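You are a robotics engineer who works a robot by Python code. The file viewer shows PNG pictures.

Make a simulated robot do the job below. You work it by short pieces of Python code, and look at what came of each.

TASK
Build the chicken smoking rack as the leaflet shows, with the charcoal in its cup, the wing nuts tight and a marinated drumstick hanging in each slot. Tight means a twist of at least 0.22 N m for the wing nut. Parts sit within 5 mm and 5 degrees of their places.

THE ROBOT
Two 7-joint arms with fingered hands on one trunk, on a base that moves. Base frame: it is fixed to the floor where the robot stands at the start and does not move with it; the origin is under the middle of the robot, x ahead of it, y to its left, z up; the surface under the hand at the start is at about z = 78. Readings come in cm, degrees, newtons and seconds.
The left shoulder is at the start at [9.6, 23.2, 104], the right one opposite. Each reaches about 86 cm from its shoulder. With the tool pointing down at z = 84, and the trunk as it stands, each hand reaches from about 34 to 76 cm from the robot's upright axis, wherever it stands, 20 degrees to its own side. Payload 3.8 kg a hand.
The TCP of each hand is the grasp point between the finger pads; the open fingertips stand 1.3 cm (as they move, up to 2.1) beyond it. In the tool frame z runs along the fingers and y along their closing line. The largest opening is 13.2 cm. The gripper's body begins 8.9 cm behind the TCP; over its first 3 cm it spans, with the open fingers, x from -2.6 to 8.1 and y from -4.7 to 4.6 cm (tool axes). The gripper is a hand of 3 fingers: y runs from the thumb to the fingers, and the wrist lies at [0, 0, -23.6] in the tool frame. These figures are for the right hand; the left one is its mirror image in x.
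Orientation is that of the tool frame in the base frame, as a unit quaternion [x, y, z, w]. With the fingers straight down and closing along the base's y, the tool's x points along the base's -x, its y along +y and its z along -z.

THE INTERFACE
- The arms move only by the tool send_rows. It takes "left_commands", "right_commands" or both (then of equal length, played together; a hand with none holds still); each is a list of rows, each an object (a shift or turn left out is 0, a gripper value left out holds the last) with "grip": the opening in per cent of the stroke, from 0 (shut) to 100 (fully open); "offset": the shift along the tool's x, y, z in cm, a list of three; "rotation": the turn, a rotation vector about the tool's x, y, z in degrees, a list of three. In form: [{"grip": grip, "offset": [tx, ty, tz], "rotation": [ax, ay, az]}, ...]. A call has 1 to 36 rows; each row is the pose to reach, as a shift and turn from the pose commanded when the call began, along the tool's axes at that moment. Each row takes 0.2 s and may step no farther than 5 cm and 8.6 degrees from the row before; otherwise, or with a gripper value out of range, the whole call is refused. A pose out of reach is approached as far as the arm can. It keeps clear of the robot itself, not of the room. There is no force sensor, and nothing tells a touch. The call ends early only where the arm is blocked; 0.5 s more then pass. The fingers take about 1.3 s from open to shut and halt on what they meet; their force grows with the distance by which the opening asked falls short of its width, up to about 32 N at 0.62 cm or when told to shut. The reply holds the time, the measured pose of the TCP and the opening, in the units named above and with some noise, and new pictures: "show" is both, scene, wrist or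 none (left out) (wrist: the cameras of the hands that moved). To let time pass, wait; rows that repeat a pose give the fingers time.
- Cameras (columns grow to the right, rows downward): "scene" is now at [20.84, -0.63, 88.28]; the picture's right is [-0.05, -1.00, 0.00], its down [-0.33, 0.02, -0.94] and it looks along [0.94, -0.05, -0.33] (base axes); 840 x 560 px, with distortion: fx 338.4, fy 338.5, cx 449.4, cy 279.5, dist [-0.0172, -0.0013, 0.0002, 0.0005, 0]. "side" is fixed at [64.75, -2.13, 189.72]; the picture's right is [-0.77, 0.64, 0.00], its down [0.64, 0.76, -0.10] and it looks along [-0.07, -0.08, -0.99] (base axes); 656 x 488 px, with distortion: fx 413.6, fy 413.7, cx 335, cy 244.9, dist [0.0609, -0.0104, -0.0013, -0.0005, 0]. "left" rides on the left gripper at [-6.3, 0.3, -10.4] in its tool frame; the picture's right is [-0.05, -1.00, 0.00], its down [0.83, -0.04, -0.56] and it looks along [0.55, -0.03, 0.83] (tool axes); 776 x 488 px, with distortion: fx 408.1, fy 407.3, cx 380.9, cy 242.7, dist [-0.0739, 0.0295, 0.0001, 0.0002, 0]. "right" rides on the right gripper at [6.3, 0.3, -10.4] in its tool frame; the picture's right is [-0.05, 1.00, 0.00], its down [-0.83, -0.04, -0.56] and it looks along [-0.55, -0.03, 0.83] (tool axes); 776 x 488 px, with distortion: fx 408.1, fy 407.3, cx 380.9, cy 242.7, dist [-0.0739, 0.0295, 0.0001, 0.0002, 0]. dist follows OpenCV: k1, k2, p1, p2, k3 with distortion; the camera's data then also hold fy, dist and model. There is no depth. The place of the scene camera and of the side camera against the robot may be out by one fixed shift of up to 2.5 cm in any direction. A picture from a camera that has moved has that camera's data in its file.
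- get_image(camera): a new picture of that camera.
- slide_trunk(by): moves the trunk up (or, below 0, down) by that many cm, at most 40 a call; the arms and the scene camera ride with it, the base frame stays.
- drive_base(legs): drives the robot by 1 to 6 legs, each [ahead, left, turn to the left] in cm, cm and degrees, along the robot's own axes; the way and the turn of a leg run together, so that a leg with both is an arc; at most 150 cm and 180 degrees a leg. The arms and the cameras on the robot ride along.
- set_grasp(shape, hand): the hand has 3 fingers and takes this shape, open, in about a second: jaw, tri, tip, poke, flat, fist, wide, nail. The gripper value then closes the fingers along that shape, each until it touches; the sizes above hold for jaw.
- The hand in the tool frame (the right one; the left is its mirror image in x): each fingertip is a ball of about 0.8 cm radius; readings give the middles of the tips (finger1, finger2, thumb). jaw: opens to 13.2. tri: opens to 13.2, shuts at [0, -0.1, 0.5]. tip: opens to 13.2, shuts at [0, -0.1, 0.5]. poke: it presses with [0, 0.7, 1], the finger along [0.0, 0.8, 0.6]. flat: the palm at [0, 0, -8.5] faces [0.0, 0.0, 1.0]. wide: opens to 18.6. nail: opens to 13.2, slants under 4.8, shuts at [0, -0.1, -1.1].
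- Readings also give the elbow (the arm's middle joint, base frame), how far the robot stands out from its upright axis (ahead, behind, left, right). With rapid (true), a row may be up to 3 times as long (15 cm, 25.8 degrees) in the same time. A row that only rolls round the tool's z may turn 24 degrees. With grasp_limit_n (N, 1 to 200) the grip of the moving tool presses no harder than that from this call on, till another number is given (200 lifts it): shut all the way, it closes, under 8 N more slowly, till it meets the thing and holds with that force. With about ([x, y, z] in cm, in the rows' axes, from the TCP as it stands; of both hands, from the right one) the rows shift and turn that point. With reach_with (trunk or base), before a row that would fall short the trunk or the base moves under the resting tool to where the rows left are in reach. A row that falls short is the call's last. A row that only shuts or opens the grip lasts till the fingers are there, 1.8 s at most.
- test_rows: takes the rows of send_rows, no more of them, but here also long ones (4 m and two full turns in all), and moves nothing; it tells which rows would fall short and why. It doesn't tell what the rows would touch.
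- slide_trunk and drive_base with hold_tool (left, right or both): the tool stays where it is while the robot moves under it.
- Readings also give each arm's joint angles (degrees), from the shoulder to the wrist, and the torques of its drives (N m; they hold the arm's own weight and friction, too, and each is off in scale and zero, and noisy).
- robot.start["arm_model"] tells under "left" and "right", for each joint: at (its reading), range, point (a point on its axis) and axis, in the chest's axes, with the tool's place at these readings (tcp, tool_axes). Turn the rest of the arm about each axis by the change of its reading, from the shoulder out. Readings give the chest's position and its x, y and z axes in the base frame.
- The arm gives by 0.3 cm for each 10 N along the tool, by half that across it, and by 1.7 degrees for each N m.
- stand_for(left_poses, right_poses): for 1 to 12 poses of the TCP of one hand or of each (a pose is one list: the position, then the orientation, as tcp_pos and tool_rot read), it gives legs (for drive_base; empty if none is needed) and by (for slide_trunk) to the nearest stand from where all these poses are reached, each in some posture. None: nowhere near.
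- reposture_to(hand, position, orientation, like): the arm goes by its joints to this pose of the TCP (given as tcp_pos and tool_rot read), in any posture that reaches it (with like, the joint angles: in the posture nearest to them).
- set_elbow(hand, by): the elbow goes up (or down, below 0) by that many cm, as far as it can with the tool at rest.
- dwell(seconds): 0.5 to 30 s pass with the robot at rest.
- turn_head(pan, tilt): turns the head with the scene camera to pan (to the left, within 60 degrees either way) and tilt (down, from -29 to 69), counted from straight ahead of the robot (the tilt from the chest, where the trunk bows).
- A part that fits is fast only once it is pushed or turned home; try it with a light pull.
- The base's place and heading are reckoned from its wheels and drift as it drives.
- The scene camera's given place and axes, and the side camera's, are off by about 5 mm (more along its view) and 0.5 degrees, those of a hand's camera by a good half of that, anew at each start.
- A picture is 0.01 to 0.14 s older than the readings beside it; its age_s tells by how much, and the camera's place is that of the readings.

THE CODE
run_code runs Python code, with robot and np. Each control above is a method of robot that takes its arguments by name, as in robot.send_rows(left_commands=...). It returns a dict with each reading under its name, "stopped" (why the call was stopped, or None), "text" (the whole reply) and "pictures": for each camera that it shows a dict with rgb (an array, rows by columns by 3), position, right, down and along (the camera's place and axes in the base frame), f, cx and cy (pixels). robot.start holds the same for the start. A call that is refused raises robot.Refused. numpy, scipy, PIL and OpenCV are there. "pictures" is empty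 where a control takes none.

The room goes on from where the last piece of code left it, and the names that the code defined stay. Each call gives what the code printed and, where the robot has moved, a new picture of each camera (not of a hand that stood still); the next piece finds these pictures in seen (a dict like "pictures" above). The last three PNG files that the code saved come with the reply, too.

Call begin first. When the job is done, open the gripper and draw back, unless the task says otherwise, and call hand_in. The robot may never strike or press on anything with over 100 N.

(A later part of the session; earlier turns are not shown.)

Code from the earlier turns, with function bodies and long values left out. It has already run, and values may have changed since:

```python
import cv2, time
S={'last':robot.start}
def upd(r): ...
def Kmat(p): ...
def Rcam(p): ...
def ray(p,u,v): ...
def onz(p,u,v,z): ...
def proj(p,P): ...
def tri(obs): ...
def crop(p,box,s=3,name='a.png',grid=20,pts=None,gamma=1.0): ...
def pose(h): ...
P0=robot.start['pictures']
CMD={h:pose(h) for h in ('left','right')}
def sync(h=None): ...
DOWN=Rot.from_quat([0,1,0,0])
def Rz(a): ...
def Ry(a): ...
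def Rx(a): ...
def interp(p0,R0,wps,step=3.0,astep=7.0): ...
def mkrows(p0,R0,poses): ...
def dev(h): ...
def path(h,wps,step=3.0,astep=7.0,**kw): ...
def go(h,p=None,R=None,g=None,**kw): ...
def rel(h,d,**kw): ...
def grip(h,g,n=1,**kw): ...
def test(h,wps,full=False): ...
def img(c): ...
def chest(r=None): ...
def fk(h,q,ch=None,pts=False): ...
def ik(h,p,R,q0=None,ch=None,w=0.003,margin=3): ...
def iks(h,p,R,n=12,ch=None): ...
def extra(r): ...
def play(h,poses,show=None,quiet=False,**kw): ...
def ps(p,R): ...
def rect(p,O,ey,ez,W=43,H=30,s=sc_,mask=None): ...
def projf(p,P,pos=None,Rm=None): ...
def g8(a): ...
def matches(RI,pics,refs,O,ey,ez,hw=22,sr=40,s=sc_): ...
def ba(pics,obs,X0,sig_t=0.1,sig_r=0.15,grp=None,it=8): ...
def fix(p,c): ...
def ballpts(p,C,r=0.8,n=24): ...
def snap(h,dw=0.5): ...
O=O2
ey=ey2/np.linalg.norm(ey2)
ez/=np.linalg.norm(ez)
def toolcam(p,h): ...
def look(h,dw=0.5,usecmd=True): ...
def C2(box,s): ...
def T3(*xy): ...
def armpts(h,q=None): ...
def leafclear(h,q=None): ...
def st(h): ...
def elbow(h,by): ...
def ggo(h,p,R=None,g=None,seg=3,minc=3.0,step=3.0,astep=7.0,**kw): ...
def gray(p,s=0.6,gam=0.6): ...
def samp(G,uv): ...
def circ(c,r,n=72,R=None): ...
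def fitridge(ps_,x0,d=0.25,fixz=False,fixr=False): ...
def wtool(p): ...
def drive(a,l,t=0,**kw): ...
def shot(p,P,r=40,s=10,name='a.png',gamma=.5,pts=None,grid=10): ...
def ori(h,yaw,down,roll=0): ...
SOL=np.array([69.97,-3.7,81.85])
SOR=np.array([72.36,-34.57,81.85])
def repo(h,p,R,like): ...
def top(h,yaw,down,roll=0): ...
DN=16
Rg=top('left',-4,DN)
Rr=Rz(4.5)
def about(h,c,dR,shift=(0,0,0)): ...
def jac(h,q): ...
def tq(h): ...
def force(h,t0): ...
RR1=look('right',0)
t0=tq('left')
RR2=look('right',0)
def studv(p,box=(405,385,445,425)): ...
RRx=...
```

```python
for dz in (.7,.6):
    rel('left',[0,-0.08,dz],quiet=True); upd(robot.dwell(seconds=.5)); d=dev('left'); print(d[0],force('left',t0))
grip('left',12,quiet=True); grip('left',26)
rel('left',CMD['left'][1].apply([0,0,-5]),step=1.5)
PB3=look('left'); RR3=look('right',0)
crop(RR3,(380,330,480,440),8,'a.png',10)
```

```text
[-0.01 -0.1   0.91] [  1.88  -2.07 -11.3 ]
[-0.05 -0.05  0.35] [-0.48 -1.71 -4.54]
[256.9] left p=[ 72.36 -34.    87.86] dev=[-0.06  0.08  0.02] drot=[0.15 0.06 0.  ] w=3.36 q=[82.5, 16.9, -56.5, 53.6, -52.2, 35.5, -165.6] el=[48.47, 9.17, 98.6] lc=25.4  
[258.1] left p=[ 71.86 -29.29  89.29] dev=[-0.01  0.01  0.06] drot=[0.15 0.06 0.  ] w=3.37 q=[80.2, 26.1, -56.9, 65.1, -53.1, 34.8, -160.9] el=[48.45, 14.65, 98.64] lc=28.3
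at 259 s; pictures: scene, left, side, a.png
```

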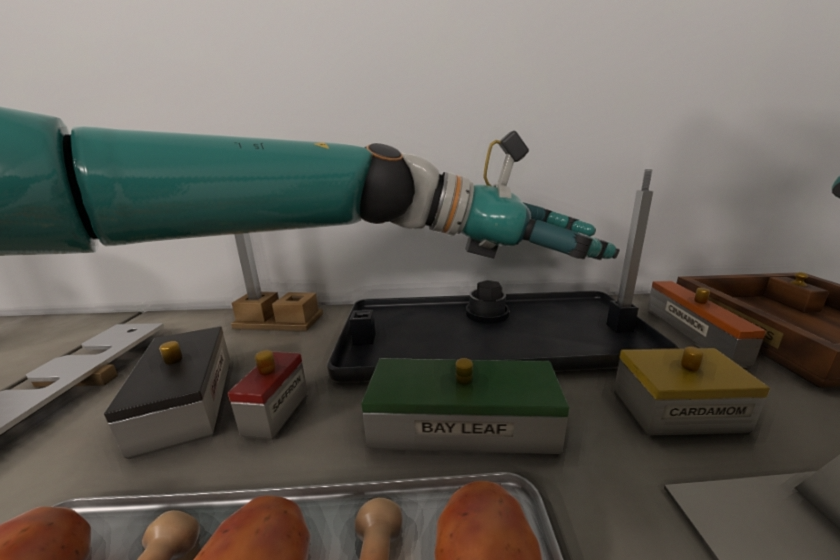

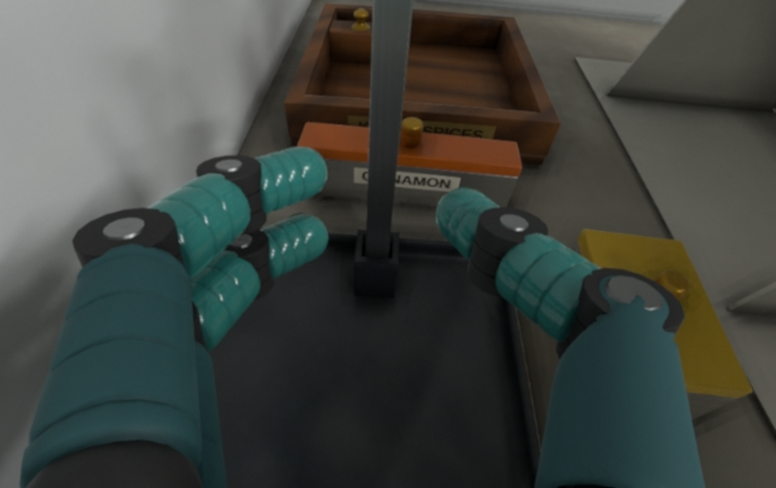

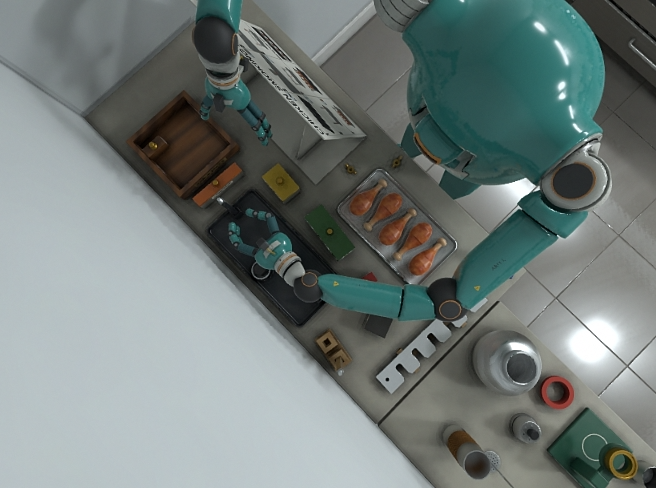

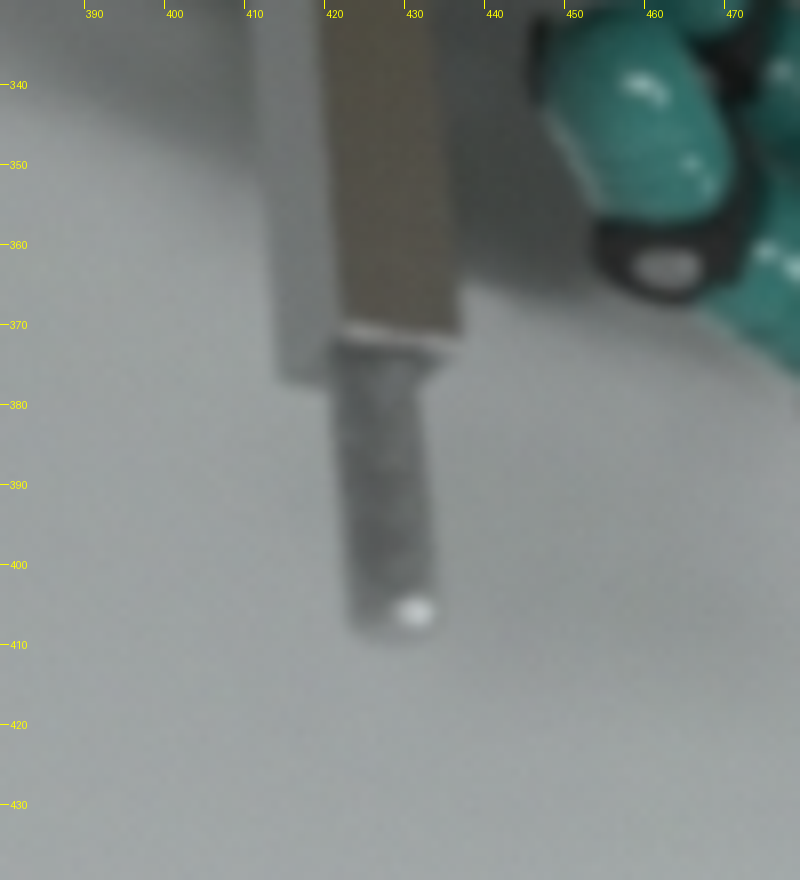

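```python
go('left',[68,-25,98],top('left',-70,DN),step=2.5,astep=5)
elbow('left',8)
go('left',[67,-15,99],top('left',-45,DN),step=2.5,astep=5)
go('left',[68,4,99],top('left',-12,DN),step=2.5,astep=5)
tgt=np.array([76.18,11.74,89])-Rg.apply([0,-0.08,0.47])
go('left',tgt-Rg.apply([0,0,4]),Rg,24,step=2)
go('left',tgt,step=1)
PB4=look('left'); T,R=PB4['tool']; print('post in tool',R.inv().apply(np.array([76.18,11.74,89])-T))
crop(PB4,(230,0,530,430),2.6,'a.png',20,projf(PB4,np.array([[75.58,11.78+s,z] for s in (-.6,.6) for z in list(range(82,95))+[95.26]])))
```

```text
[260.0] left p=[ 67.93 -25.05  98.16] dev=[-0.07 -0.05  0.16] drot=[ 0.08 -0.1   0.29] w=3.37 q=[109.7, 49.1, -98.3, 101.6, -55.4, -9.0, -120.2] el=[49.9, 21.9, 116.29] lc=23.6  
[261.4] left p=[ 67.87 -25.05  98.16] dev=[-0.13 -0.05  0.16] drot=[0.1  0.08 0.24] w=3.37 q=[127.9, 41.6, -124.7, 100.6, -70.7, -27.7, -89.5] el=[49.93, 16.09, 124.43] lc=23.4  
[262.9] left p=[ 66.98 -14.84  98.93] dev=[-0.02  0.16 -0.07] drot=[ 0.1   0.17 -0.21] w=3.37 q=[131.5, 52.7, -128.2, 124.5, -23.5, -46.4, -130.1] el=[47.49, 21.62, 126.99] lc=24.9  
[265.1] left p=[67.91  4.   99.04] dev=[-0.09  0.    0.04] drot=[-0.06 -0.22  0.04] w=3.37 q=[128.3, 70.9, -130.6, 138.2, -7.3, -69.9, -141.5] el=[42.36, 30.68, 125.42] lc=32.4  
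[266.8] left p=[71.94 12.2  90.28] dev=[0.04 0.08 0.05] drot=[ 0.12 -0.23 -0.35] w=3.16 q=[110.2, 72.4, -126.9, 124.7, -18.1, -68.3, -137.0] el=[42.71, 32.92, 118.39] lc=38.4  
[268.1] left p=[75.75 11.83 89.12] dev=[ 0.02 -0.02 -0.01] drot=[ 0.08 -0.06 -0.1 ] w=3.16 q=[109.2, 68.6, -124.9, 116.1, -16.7, -63.4, -135.4] el=[43.98, 31.45, 117.61] lc=38.8  
post in tool [ 0.09 -0.03  0.51]
at 269 s; pictures: scene, left, side, a.png
```

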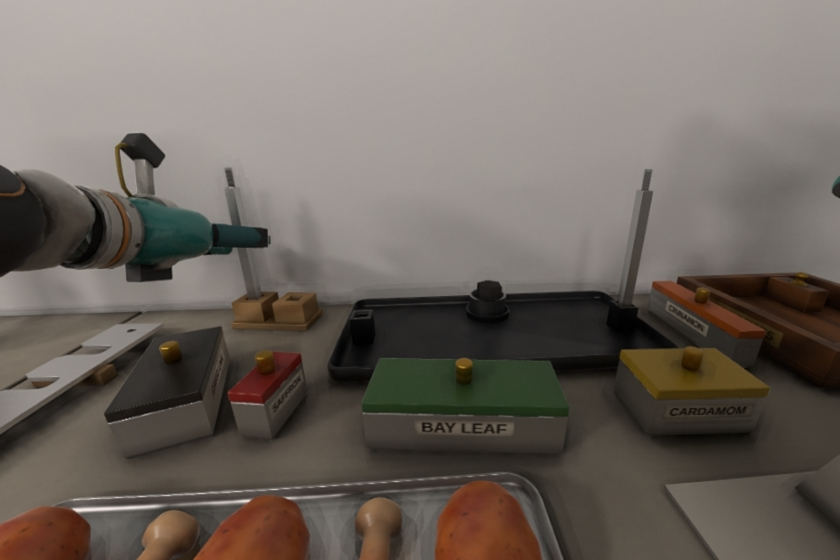

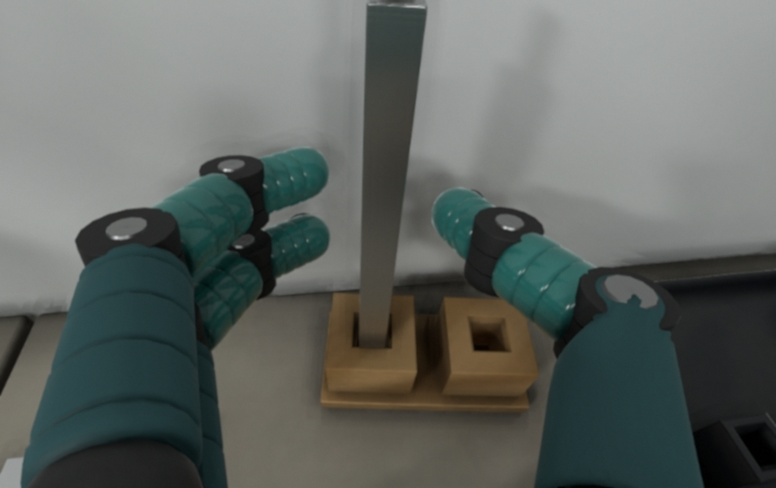

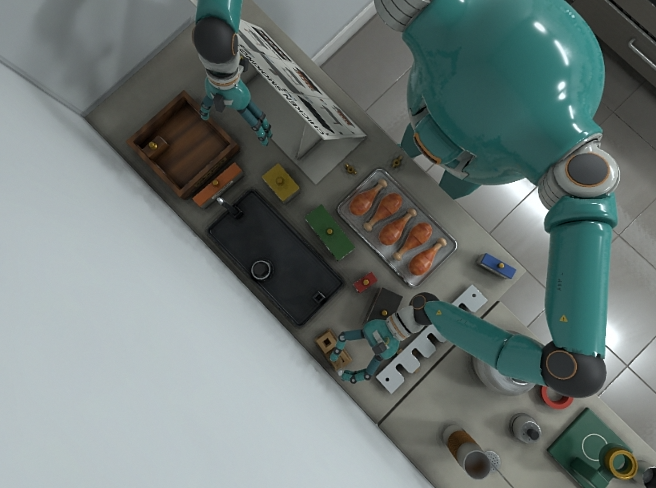

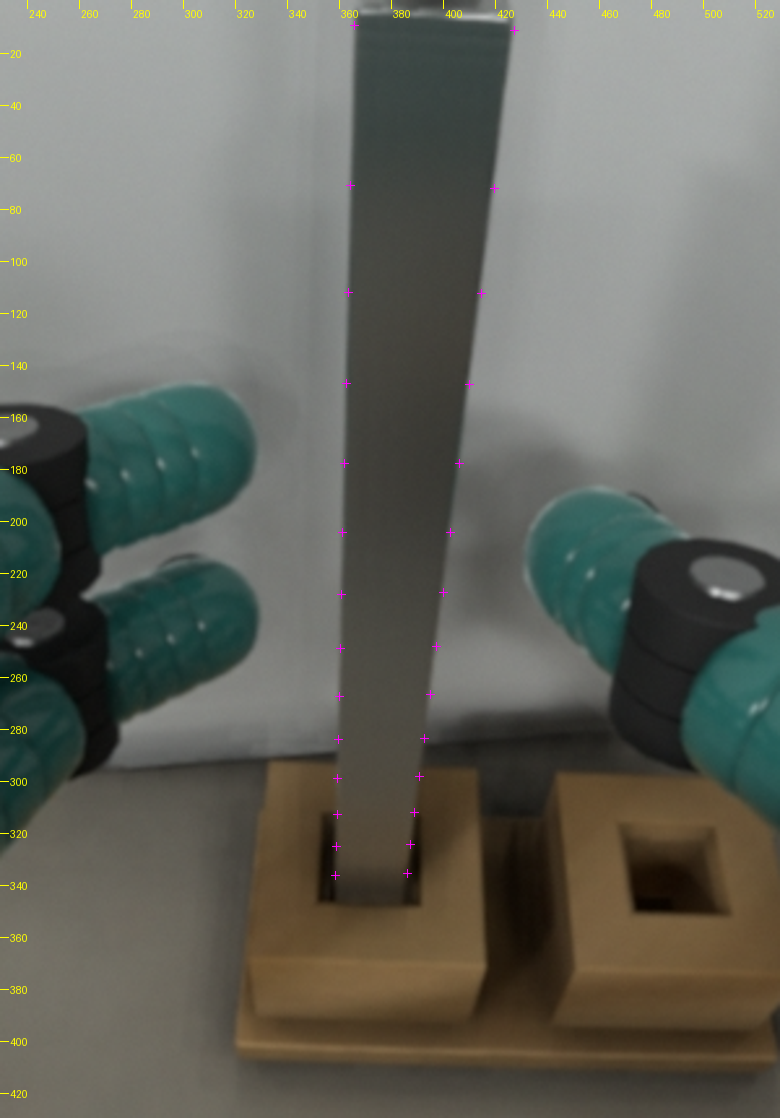

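```python
def handspheres(h,p,R,w=None):
    s=1 if h=='right' else -1; w=S['last'][h+'_grip_width'] if w is None else w
    L=[((s*6.8,.4,-11.2),2.7),((s*4.5,0,-13),2),((0,0,-11.5),4.8),((0,0,-15),4.6),((0,0,-20),3.8),((-s*3.3,0,-13),2.2)]
    t=w/2+.85; k=3.2+w*0.3
    for x in (1.2,-1.2): L+=[((x,t,.5),.9),((x,(t+k)/2+.3,-1.6),1.2),((x,k,-3.8),1.3),((x,(k+3)/2,-6.5),1.3)]
    L+=[((0,-t,.4),.9),((0,-(t+k)/2-.3,-1.6),1.2),((0,-k,-3.8),1.4),((0,-(k+3)/2,-6.5),1.4)]
    return p+R.apply(np.array([a for a,b in L])),np.array([b for a,b in L])
def armspheres(h,q):
    sh,el,wr=armpts(h,q); t=np.linspace(0,1,14)[:,None]
    return np.vstack([wr+(el-wr)*t,sh+(el-sh)*t]),np.r_[3.6+1.6*t[:,0],np.full(14,5.8)]
OBS={}
a,b=np.meshgrid(np.linspace(0,40.5,28),np.linspace(0,29.7,22)); OBS['leaflet']=O+a.reshape(-1,1)*ey+b.reshape(-1,1)*ez
a,b=np.meshgrid(np.arange(-80,60,2.),np.arange(78,150,2.)); OBS['wall']=np.c_[80.6-(a.ravel()-0)*0.072,a.ravel(),b.ravel()]
OBS['jug']=np.vstack([circ([41,37,z],r,24) for z,r in ((82,9.5),(86,9),(90,6.5),(94,4.5))])
OBS['tumbler']=np.vstack([circ([67,45,z],4.5,12) for z in range(80,104,3)])
a,b=np.meshgrid(np.arange(27,66,2.),np.arange(-60,30,2.)); OBS['clutter']=np.c_[a.ravel(),b.ravel(),np.full(a.size,83.4)]
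OBS['postR']=np.array([[*SOR[:2],z] for z in np.arange(82,98,1.)])
from scipy.spatial import cKDTree
def clear(h,p=None,R=None,q=None,skip=(),w=None,other=True):
    if p is None: p,R=pose(h); q=S['last'][h+'_joint angles']
    C,r=handspheres(h,np.array(p,float),R,w); C2_,r2=armspheres(h,q); C=np.vstack([C,C2_]); r=np.r_[r,r2]
    out={k:round(float((cKDTree(v).query(C)[0]-r).min()),1) for k,v in OBS.items() if k not in skip}
    if other:
        o='left' if h=='right' else 'right'; Ca,ra=handspheres(o,*pose(o)); Cb,rb=armspheres(o,S['last'][o+'_joint angles']); Co=np.vstack([Ca,Cb]); ro=np.r_[ra,rb]
        out['other']=round(float((np.linalg.norm(C[:,None]-Co,axis=2)-r[:,None]-ro).min()),1)
    return out
def ggo(h,p,R=None,g=None,seg=3,minc=1.5,step=3.0,astep=7.0,skip=(),quiet=False,**kw):
    ps_=interp(*CMD[h],[(p,R,g)],step,astep); mn=(99,'')
    while ps_:
        ch,ps_=ps_[:seg],ps_[seg:]; q=None
        c0=clear(h,skip=skip)
        for c in ch:
            q,e=ik(h,c[0],c[1],q,margin=0.5); cl=clear(h,c[0],c[1],q,skip)
            for k,v in cl.items():
                mn=min(mn,(v,k))
                if v<minc and v<c0[k]-0.3: st(h); raise RuntimeError(f'predicted clearance {cl} at {c[0]} e={e}')
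        r=play(h,ch,quiet=True,**kw)
    if not quiet: st(h); print('     min clearance',mn)
    return r
print(clear('right'),clear('left'))
r=grip('left',0,grasp_limit_n=20); print(r['left_fingertips'])
rel('left',[0,0,1.5],step=.5); rel('left',[0,0,5.5],step=1.0)
```

```text
{'leaflet': -0.6, 'wall': 20.6, 'jug': 67.1, 'tumbler': 78.4, 'clutter': 11.9, 'postR': 15.5, 'other': 35.1} {'leaflet': 38.9, 'wall': 2.0, 'jug': 12.9, 'tumbler': 20.6, 'clutter': 4.0, 'postR': 41.1, 'other': 35.1}
[270.2] left p=[75.73 11.84 89.13] dev=[-0.   -0.01  0.  ] drot=[ 0.08 -0.06 -0.1 ] w=0.87 q=[109.2, 68.6, -125.0, 116.2, -16.6, -63.4, -135.4] el=[43.98, 31.45, 117.61] lc=38.8  
[[-1.21, 1.24, 0.42], [1.23, 1.28, 0.44], [0.0, -1.08, 0.3]]
[271.2] left p=[75.8  11.91 90.65] dev=[0.07 0.06 0.02] drot=[ 0.08  0.03 -0.1 ] w=0.87 q=[111.2, 70.0, -124.8, 117.4, -15.0, -62.3, -136.9] el=[43.73, 31.92, 118.52] lc=38.5  
[272.9] left p=[75.73 11.8  96.14] dev=[-0.   -0.05  0.01] drot=[ 0.08  0.03 -0.1 ] w=0.87 q=[118.8, 75.3, -124.3, 122.1, -8.4, -59.2, -142.6] el=[41.4, 33.05, 122.01] lc=37.8
at 273 s; pictures: scene, left, side
```

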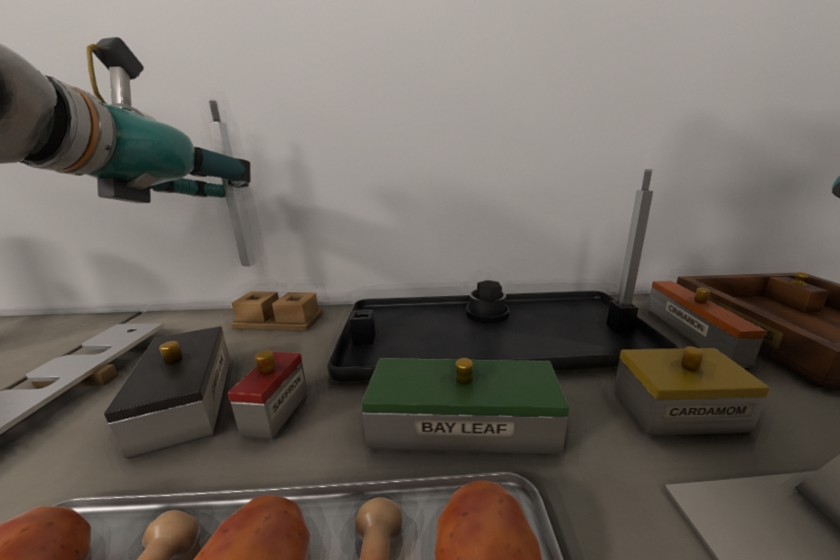

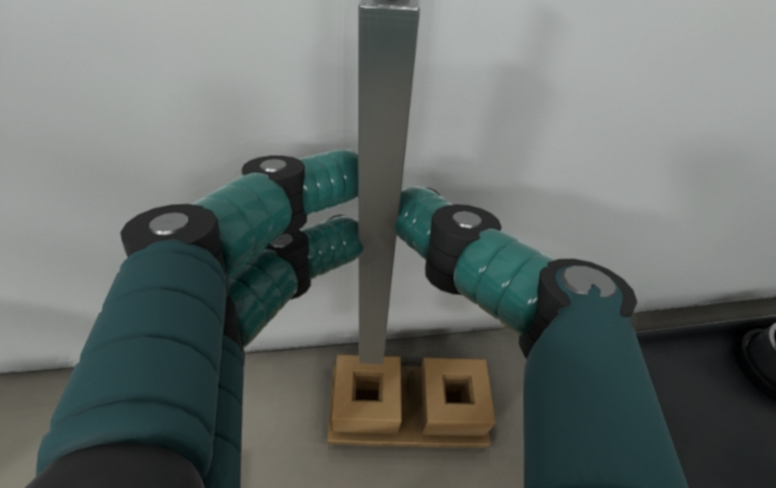

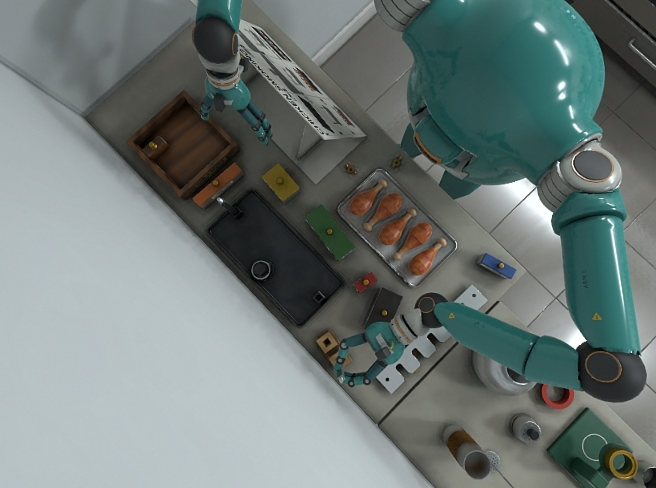

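```python
sdA=seen['side']['rgb'].copy()
ggo('right',[62,-44,100],Rz(30)*Ry(-8)*DOWN,35)
ggo('right',[62,-30,104],Rz(50)*Ry(-5)*DOWN)
ggo('right',[67,-19,94],Rz(85)*Ry(-12)*DOWN,70)
def sidediff(name='a.png',box=(110,0,560,440),s=2.4):
    a=P0['side']['rgb'].astype(float); b=img('side')['rgb'].astype(float)
    ga=a.mean(2); gb=b.mean(2)*np.median(a)/np.median(b)
    crop(np.clip(np.dstack([ga,gb,gb]),0,255).astype(np.uint8),box,s,name,0)
sidediff(); crop(sdA,(180,0,300,120),8,'b.png',0)
```

```text
[273.8] right p=[ 61.95 -43.91  99.91] dev=[-0.05  0.09 -0.09] drot=[ 0.37  0.39 -0.11] w=8.88 q=[137.7, 88.6, -113.6, 106.6, 111.0, -72.5, -81.4] el=[34.3, -62.04, 127.25] lc=15.5  
     min clearance (2.3, 'leaflet')
[276.4] right p=[ 61.95 -30.04 103.87] dev=[-0.05 -0.04 -0.13] drot=[-0.16  0.25 -0.15] w=4.7 q=[139.6, 69.6, -105.9, 102.5, 118.6, -76.4, -86.1] el=[40.87, -53.93, 130.79] lc=18.4  
     min clearance (6.2, 'leaflet')
[278.9] right p=[ 66.89 -18.91  94.03] dev=[-0.11  0.09  0.03] drot=[0.13 0.43 0.07] w=9.05 q=[123.8, 51.5, -99.7, 88.2, 117.0, -64.7, -120.0] el=[48.57, -46.48, 124.01] lc=11.4  
     min clearance (7.8, 'wall')
at 279 s; pictures: scene, right, side, a.png, b.png
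```

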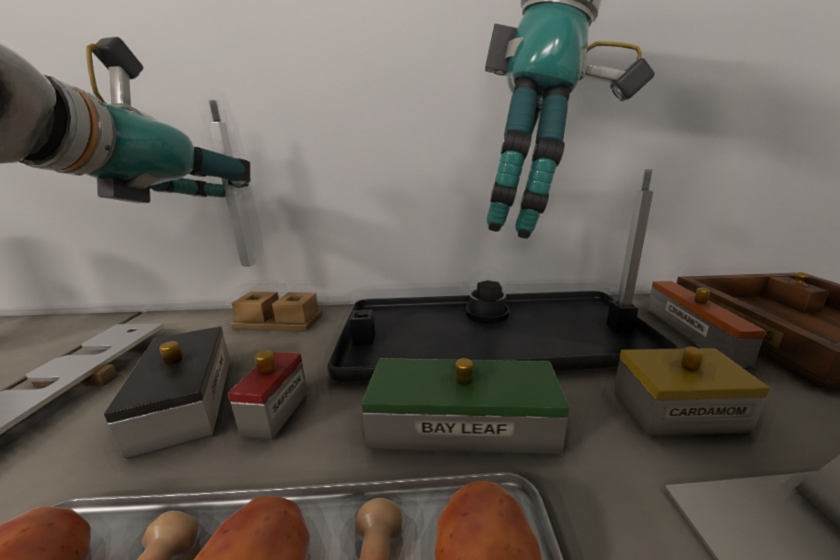

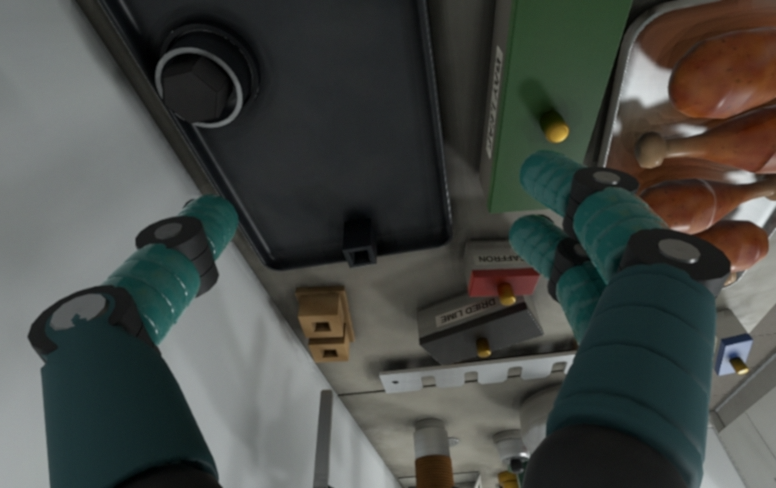

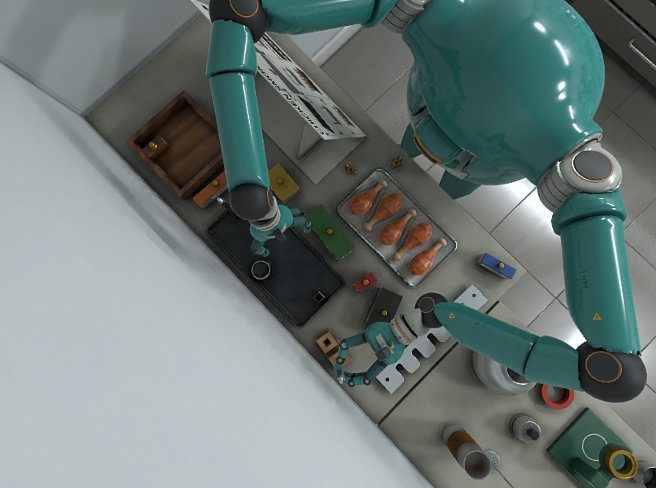

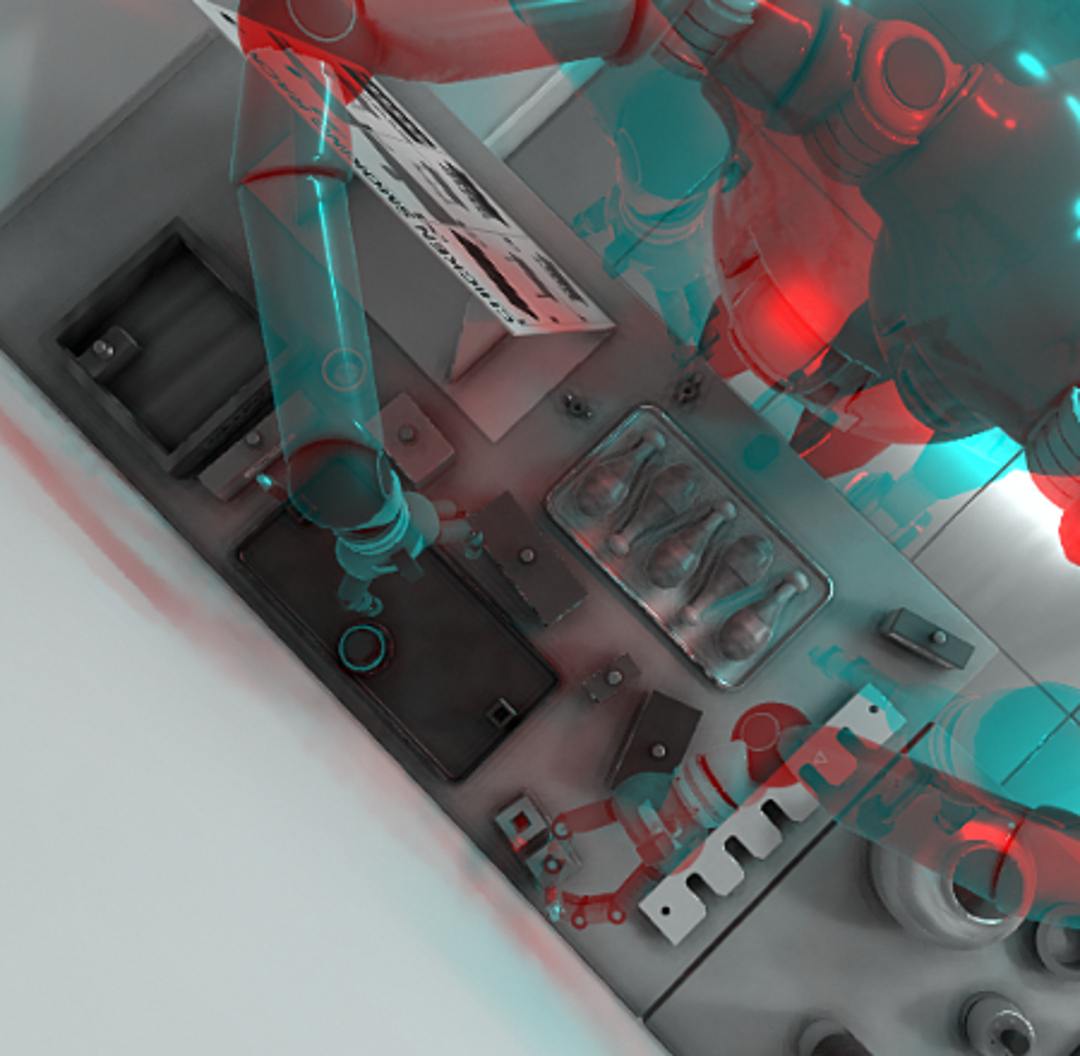

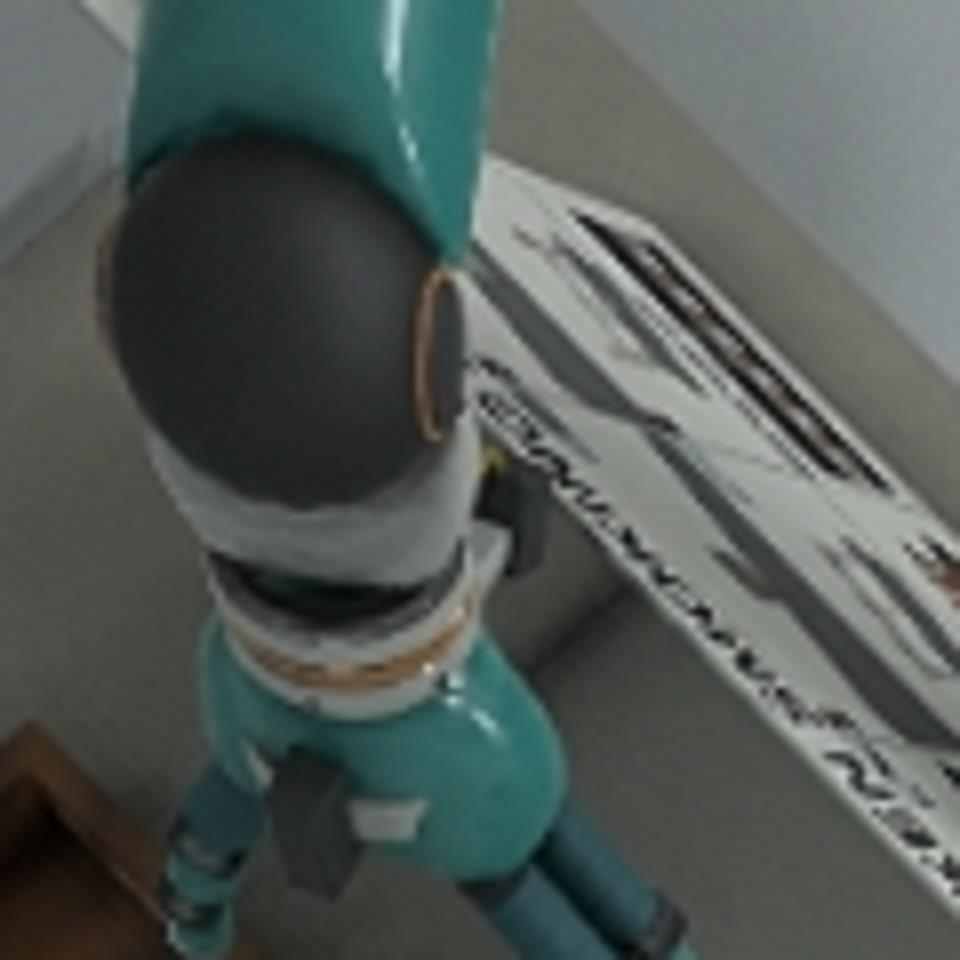

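```python
Rs=top('left',5.5,DN)
ggo('left',[71,4,96],top('left',0,DN),step=2.5,astep=5)
ggo('left',np.array([69.97,-3.7,96])-Rs.apply([0,0.08,0.5]),Rs,step=2.5,astep=5)
rel('left',[0,0,-2.6],step=.8)
PB5=look('left'); RR=look('right',0)
ca=shot(PB5,SOL+[0,0,.6],40,11,'a.png',.6); cb=shot(RR,SOL+[0,0,.6],40,11,'b.png',.6); cc=shot(RR,SOL+[0,0,18],40,11,'c.png',.6)
```

```text
[280.7] left p=[70.94  3.8  95.88] dev=[-0.06 -0.2  -0.12] drot=[-0.07  0.01  0.09] w=0.92 q=[119.1, 61.1, -120.1, 130.4, 3.4, -82.8, -142.1] el=[46.51, 27.09, 121.56] lc=27.6  
     min clearance (3.6, 'wall')
[282.6] left p=[69.36 -3.88 96.24] dev=[-0.14 -0.05  0.1 ] drot=[-0.04  0.12  0.07] w=0.92 q=[118.6, 44.2, -110.9, 125.6, 17.7, -97.7, -141.2] el=[50.92, 18.25, 120.02] lc=17.6  
     min clearance (7.3, 'other')
[283.8] left p=[69.62 -3.98 93.66] dev=[ 0.12 -0.15  0.12] drot=[-0.13  0.12  0.  ] w=0.92 q=[115.7, 42.1, -112.7, 123.4, 14.7, -98.0, -139.5] el=[51.22, 17.62, 117.97] lc=18.0
at 284 s; pictures: scene, left, side, a.png, b.png, c.png
```

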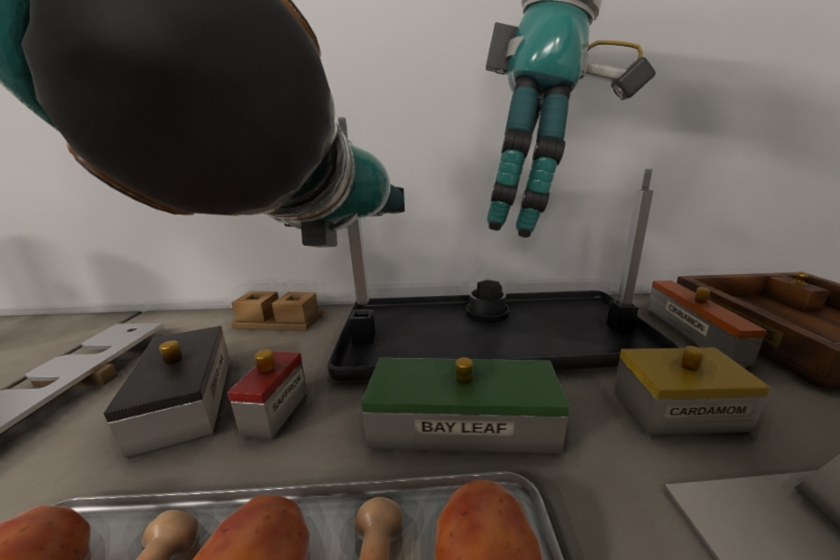

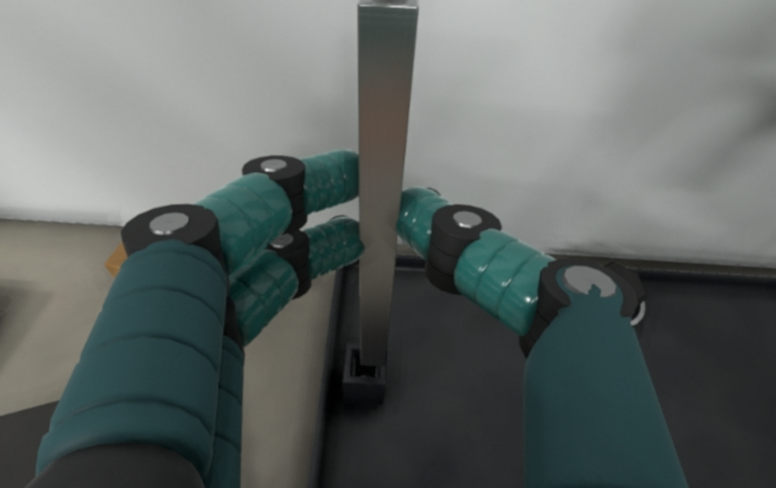

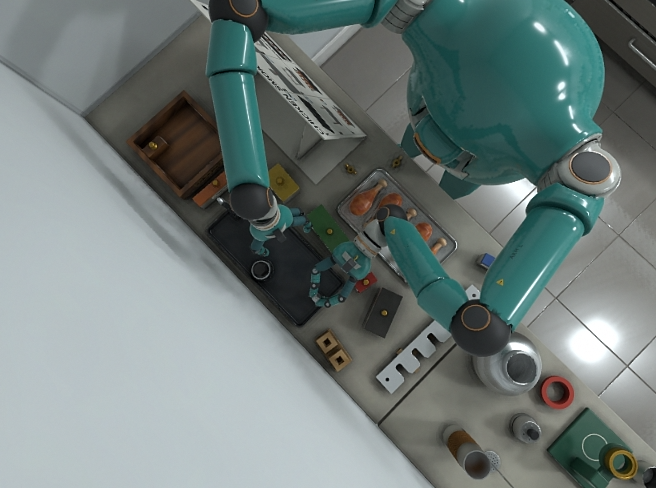

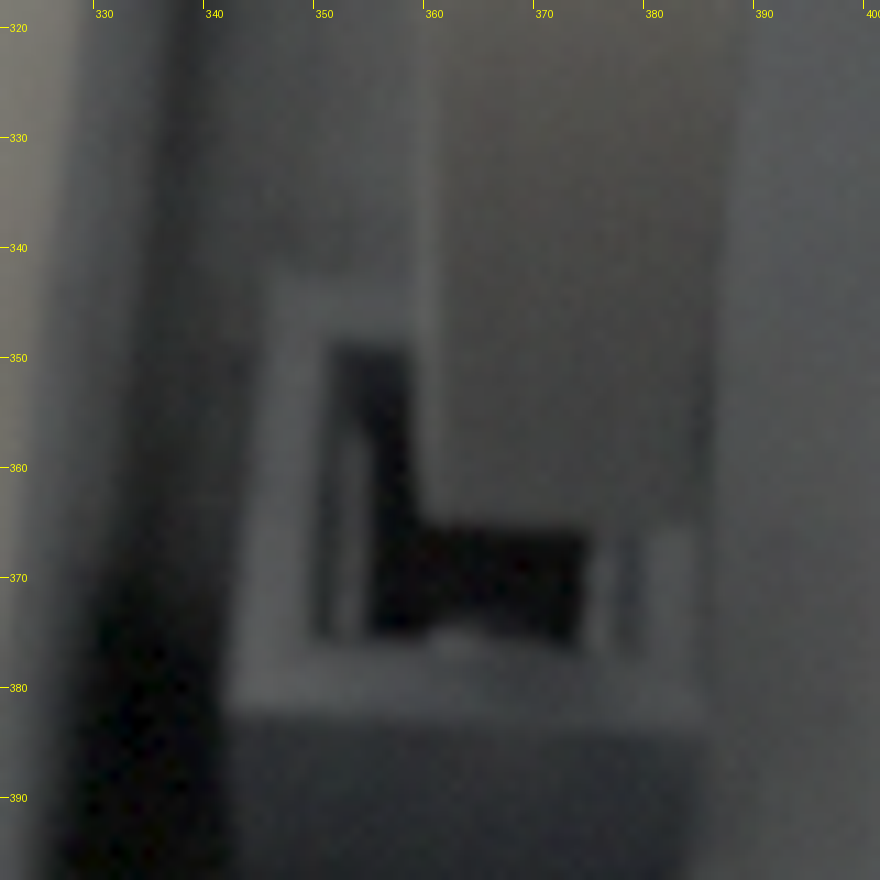

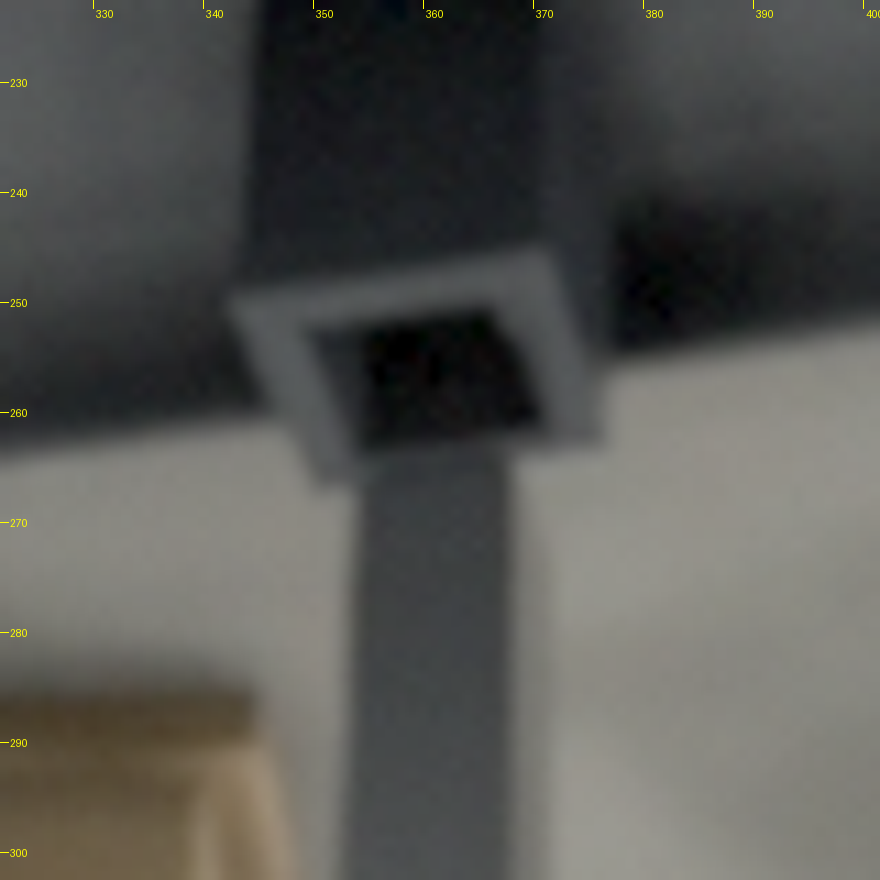

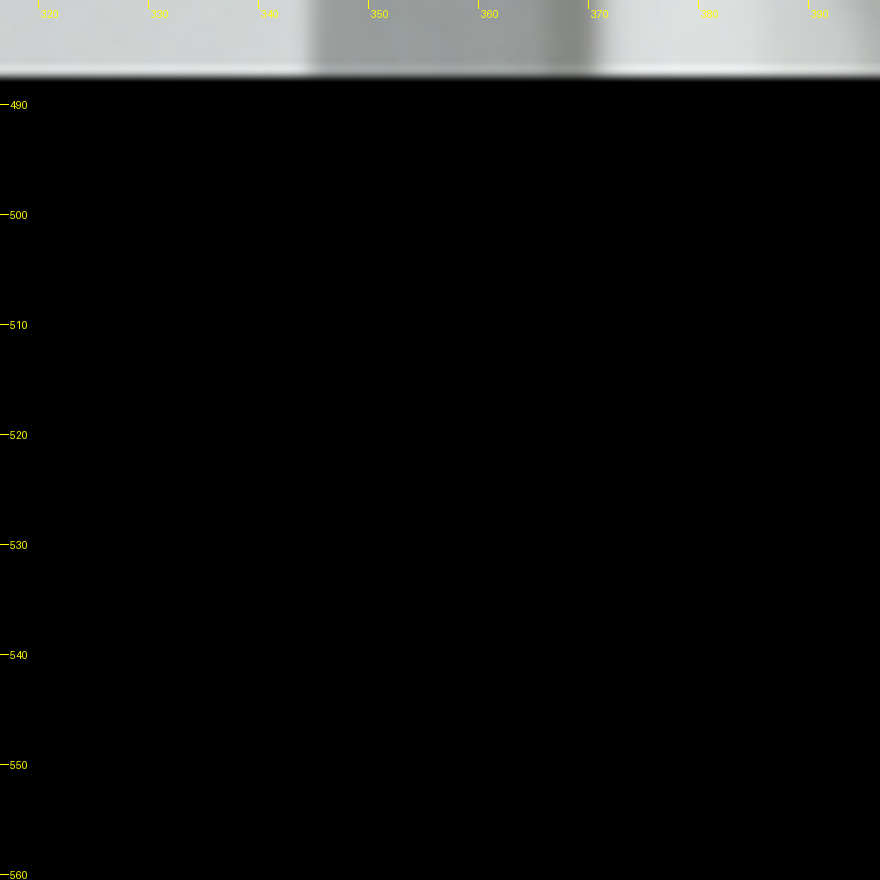

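```python
f1,e1=tri([(PB5,*ca(695,528)),(RR,*cb(508,447))]); s1,e2=tri([(PB5,*ca(648,657)),(RR,*cb(492,303))]); print(f1,e1,s1,e2)
zf=f1[2]; zs=s1[2]
fl=np.array([onz(PB5,*ca(*a),zf) for a in [(418,522),(695,528)]]); sl=np.array([onz(PB5,*ca(*a),zs) for a in [(308,643),(648,657)]])
fr=np.array([onz(RR,*cb(*a),zf) for a in [(360,462),(508,447)]]); sr=np.array([onz(RR,*cb(*a),zs) for a in [(303,325),(492,303)]])
el=Rr.inv().apply(fl.mean(0)-sl.mean(0))-[.18,0,0]; er=Rr.inv().apply(fr.mean(0)-sr.mean(0))-[0,.18,0]; print(el,er,fl,sl,fr,sr)
tl=tri([(PB5,418.5,7),(RR,366.5,486)]); print(tl)
e=Rr.apply([er[0],el[1],0]); rel('left',-e+[0,0,-(zf-zs)+0.5],step=.6)
PB6=look('left'); RR0=look('right',0)
ca=shot(PB6,SOL+[0,0,.6],40,11,'a.png',.6); cb=shot(RR0,SOL+[0,0,.6],40,11,'b.png',.6)
```

```text
[69.35 -4.87 83.46] [0.04, 0.04] [69.43 -4.72 81.93] [0.12, 0.12]
[-0.2  -0.32  1.54] [-0.34 -0.36  1.54] [[69.17 -3.64 83.46]
 [69.31 -4.88 83.46]] [[69.16 -3.13 81.93]
 [69.3  -4.74 81.93]] [[70.41 -4.84 83.46]
 [69.38 -4.85 83.46]] [[70.91 -4.63 81.93]
 [69.54 -4.66 81.93]]
(array([69.58, -4.63, 99.05]), [0.64, 0.64])
[285.2] left p=[69.86 -3.59 92.63] dev=[ 0.05 -0.11  0.13] drot=[-0.13  0.12  0.  ] w=0.92 q=[114.5, 41.9, -113.6, 122.2, 13.3, -97.3, -138.9] el=[51.1, 17.68, 117.17] lc=18.7
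at 286 s; pictures: scene, left, side, a.png, b.png
```

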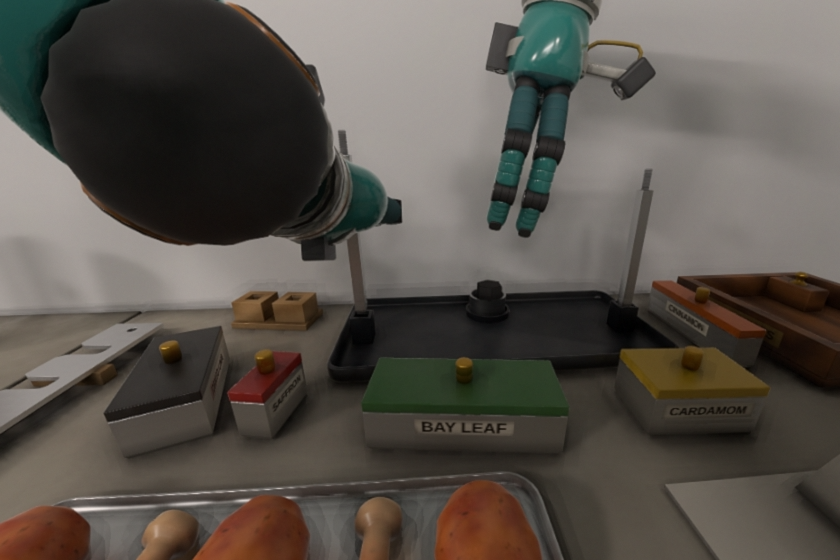

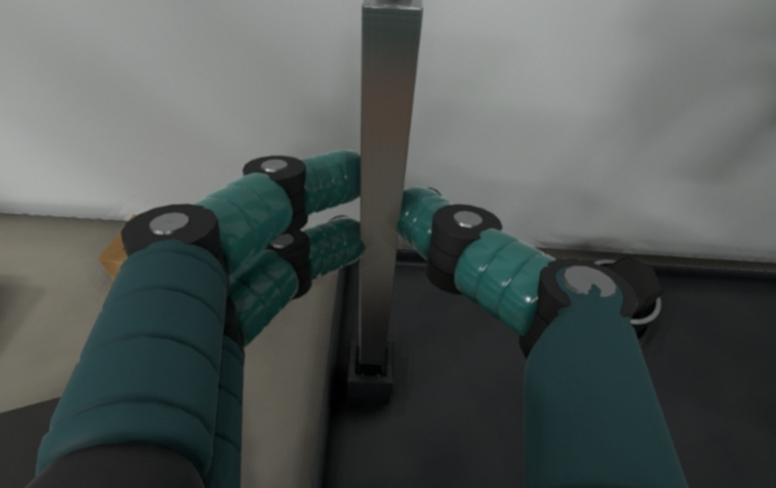

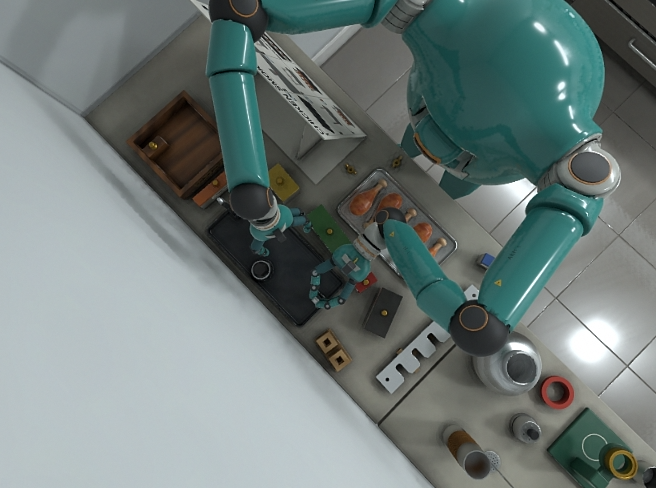

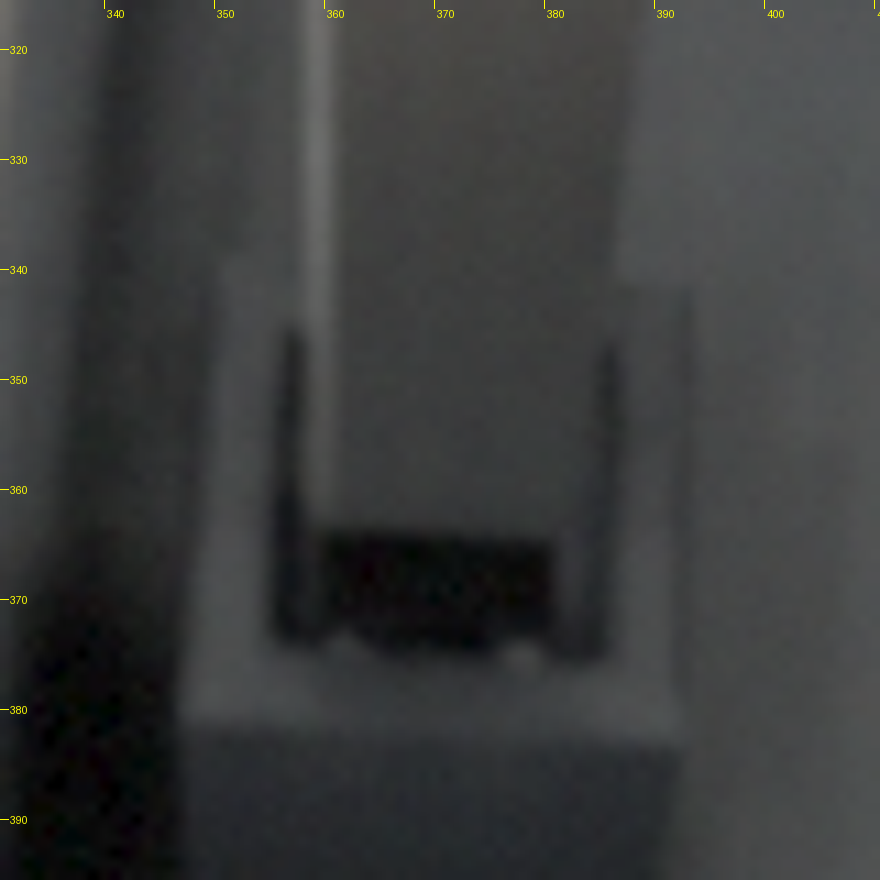

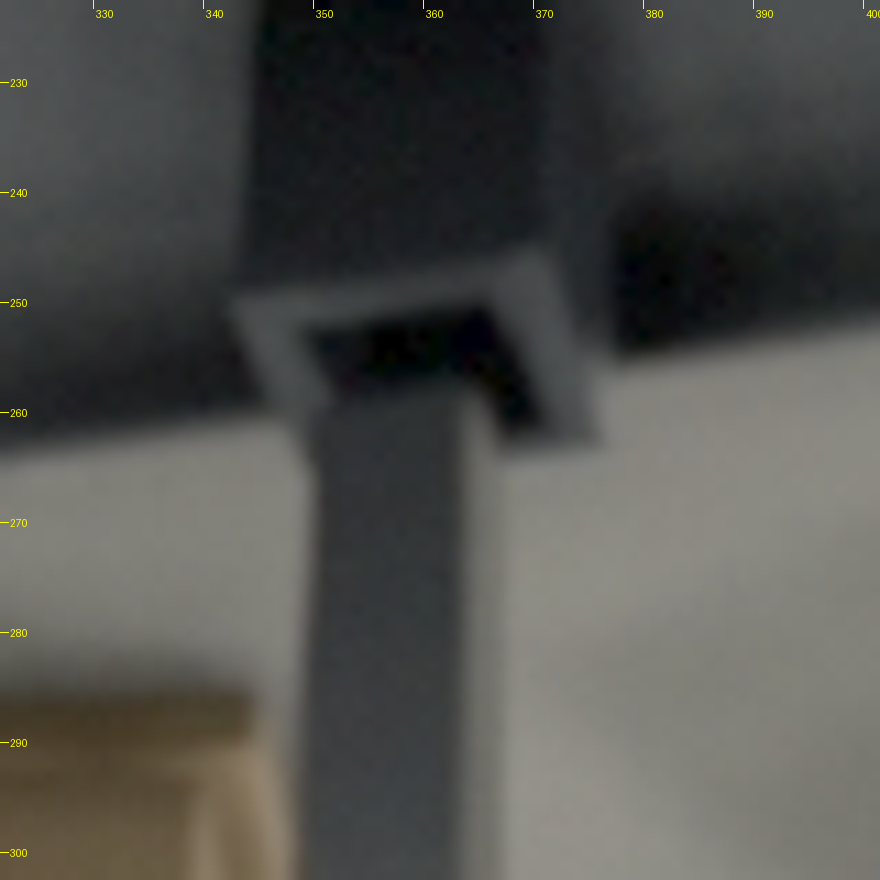

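```python
rel('left',[-.07,0,0],quiet=True)
t0=None
for i in range(14):
    rel('left',[0,0,-.5 if i<7 else -.25],quiet=True); upd(robot.dwell(seconds=.5))
    if t0 is None: t0=tq('left')
    d=dev('left'); F=force('left',t0); print(CMD['left'][0][2].round(2),d[0],d[1],'F',F,S['last']['left_grip_width'])
    if F[2]<-10 or (i<5 and F[2]<-4): break
PB7=look('left')
```

```text
92.0 [ 0.09 -0.09  0.02] [-0.05  0.28  0.07] F [0. 0. 0.] 0.92
91.5 [ 0.04 -0.19  0.01] [-0.14  0.18  0.  ] F [-0.8  -0.47  0.13] 0.92
91.0 [ 0.06 -0.13  0.01] [-0.13  0.12  0.  ] F [-1.15  0.03  0.21] 0.93
90.5 [ 0.02 -0.1   0.08] [-0.11  0.19  0.16] F [-0.35 -0.31 -0.14] 0.93
90.0 [ 0.11 -0.02  0.09] [-0.13  0.12  0.  ] F [-0.76 -0.23  0.27] 0.93
89.5 [-0.05  0.1  -0.06] [-0.13  0.12  0.  ] F [ 0.49 -1.14 -1.3 ] 0.93
89.0 [ 0.08 -0.07  0.09] [-0.04  0.19  0.07] F [-1.53  0.28  0.64] 0.93
88.75 [-0.   -0.1   0.26] [-0.13  0.12  0.  ] F [-1.42 -0.32 -2.16] 0.93
88.5 [ 0.01 -0.08  0.34] [-0.1  -0.13  0.16] F [-0.99 -0.59 -6.24] 0.93
88.25 [ 0.02 -0.08  0.56] [-0.2  -0.3  -0.07] F [-1.46 -0.35 -8.99] 0.93
88.0 [ 0.08 -0.04  0.69] [-0.19 -0.55 -0.07] F [ -1.39  -0.42 -11.68] 0.9
at 298 s; pictures: scene, left, side
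```

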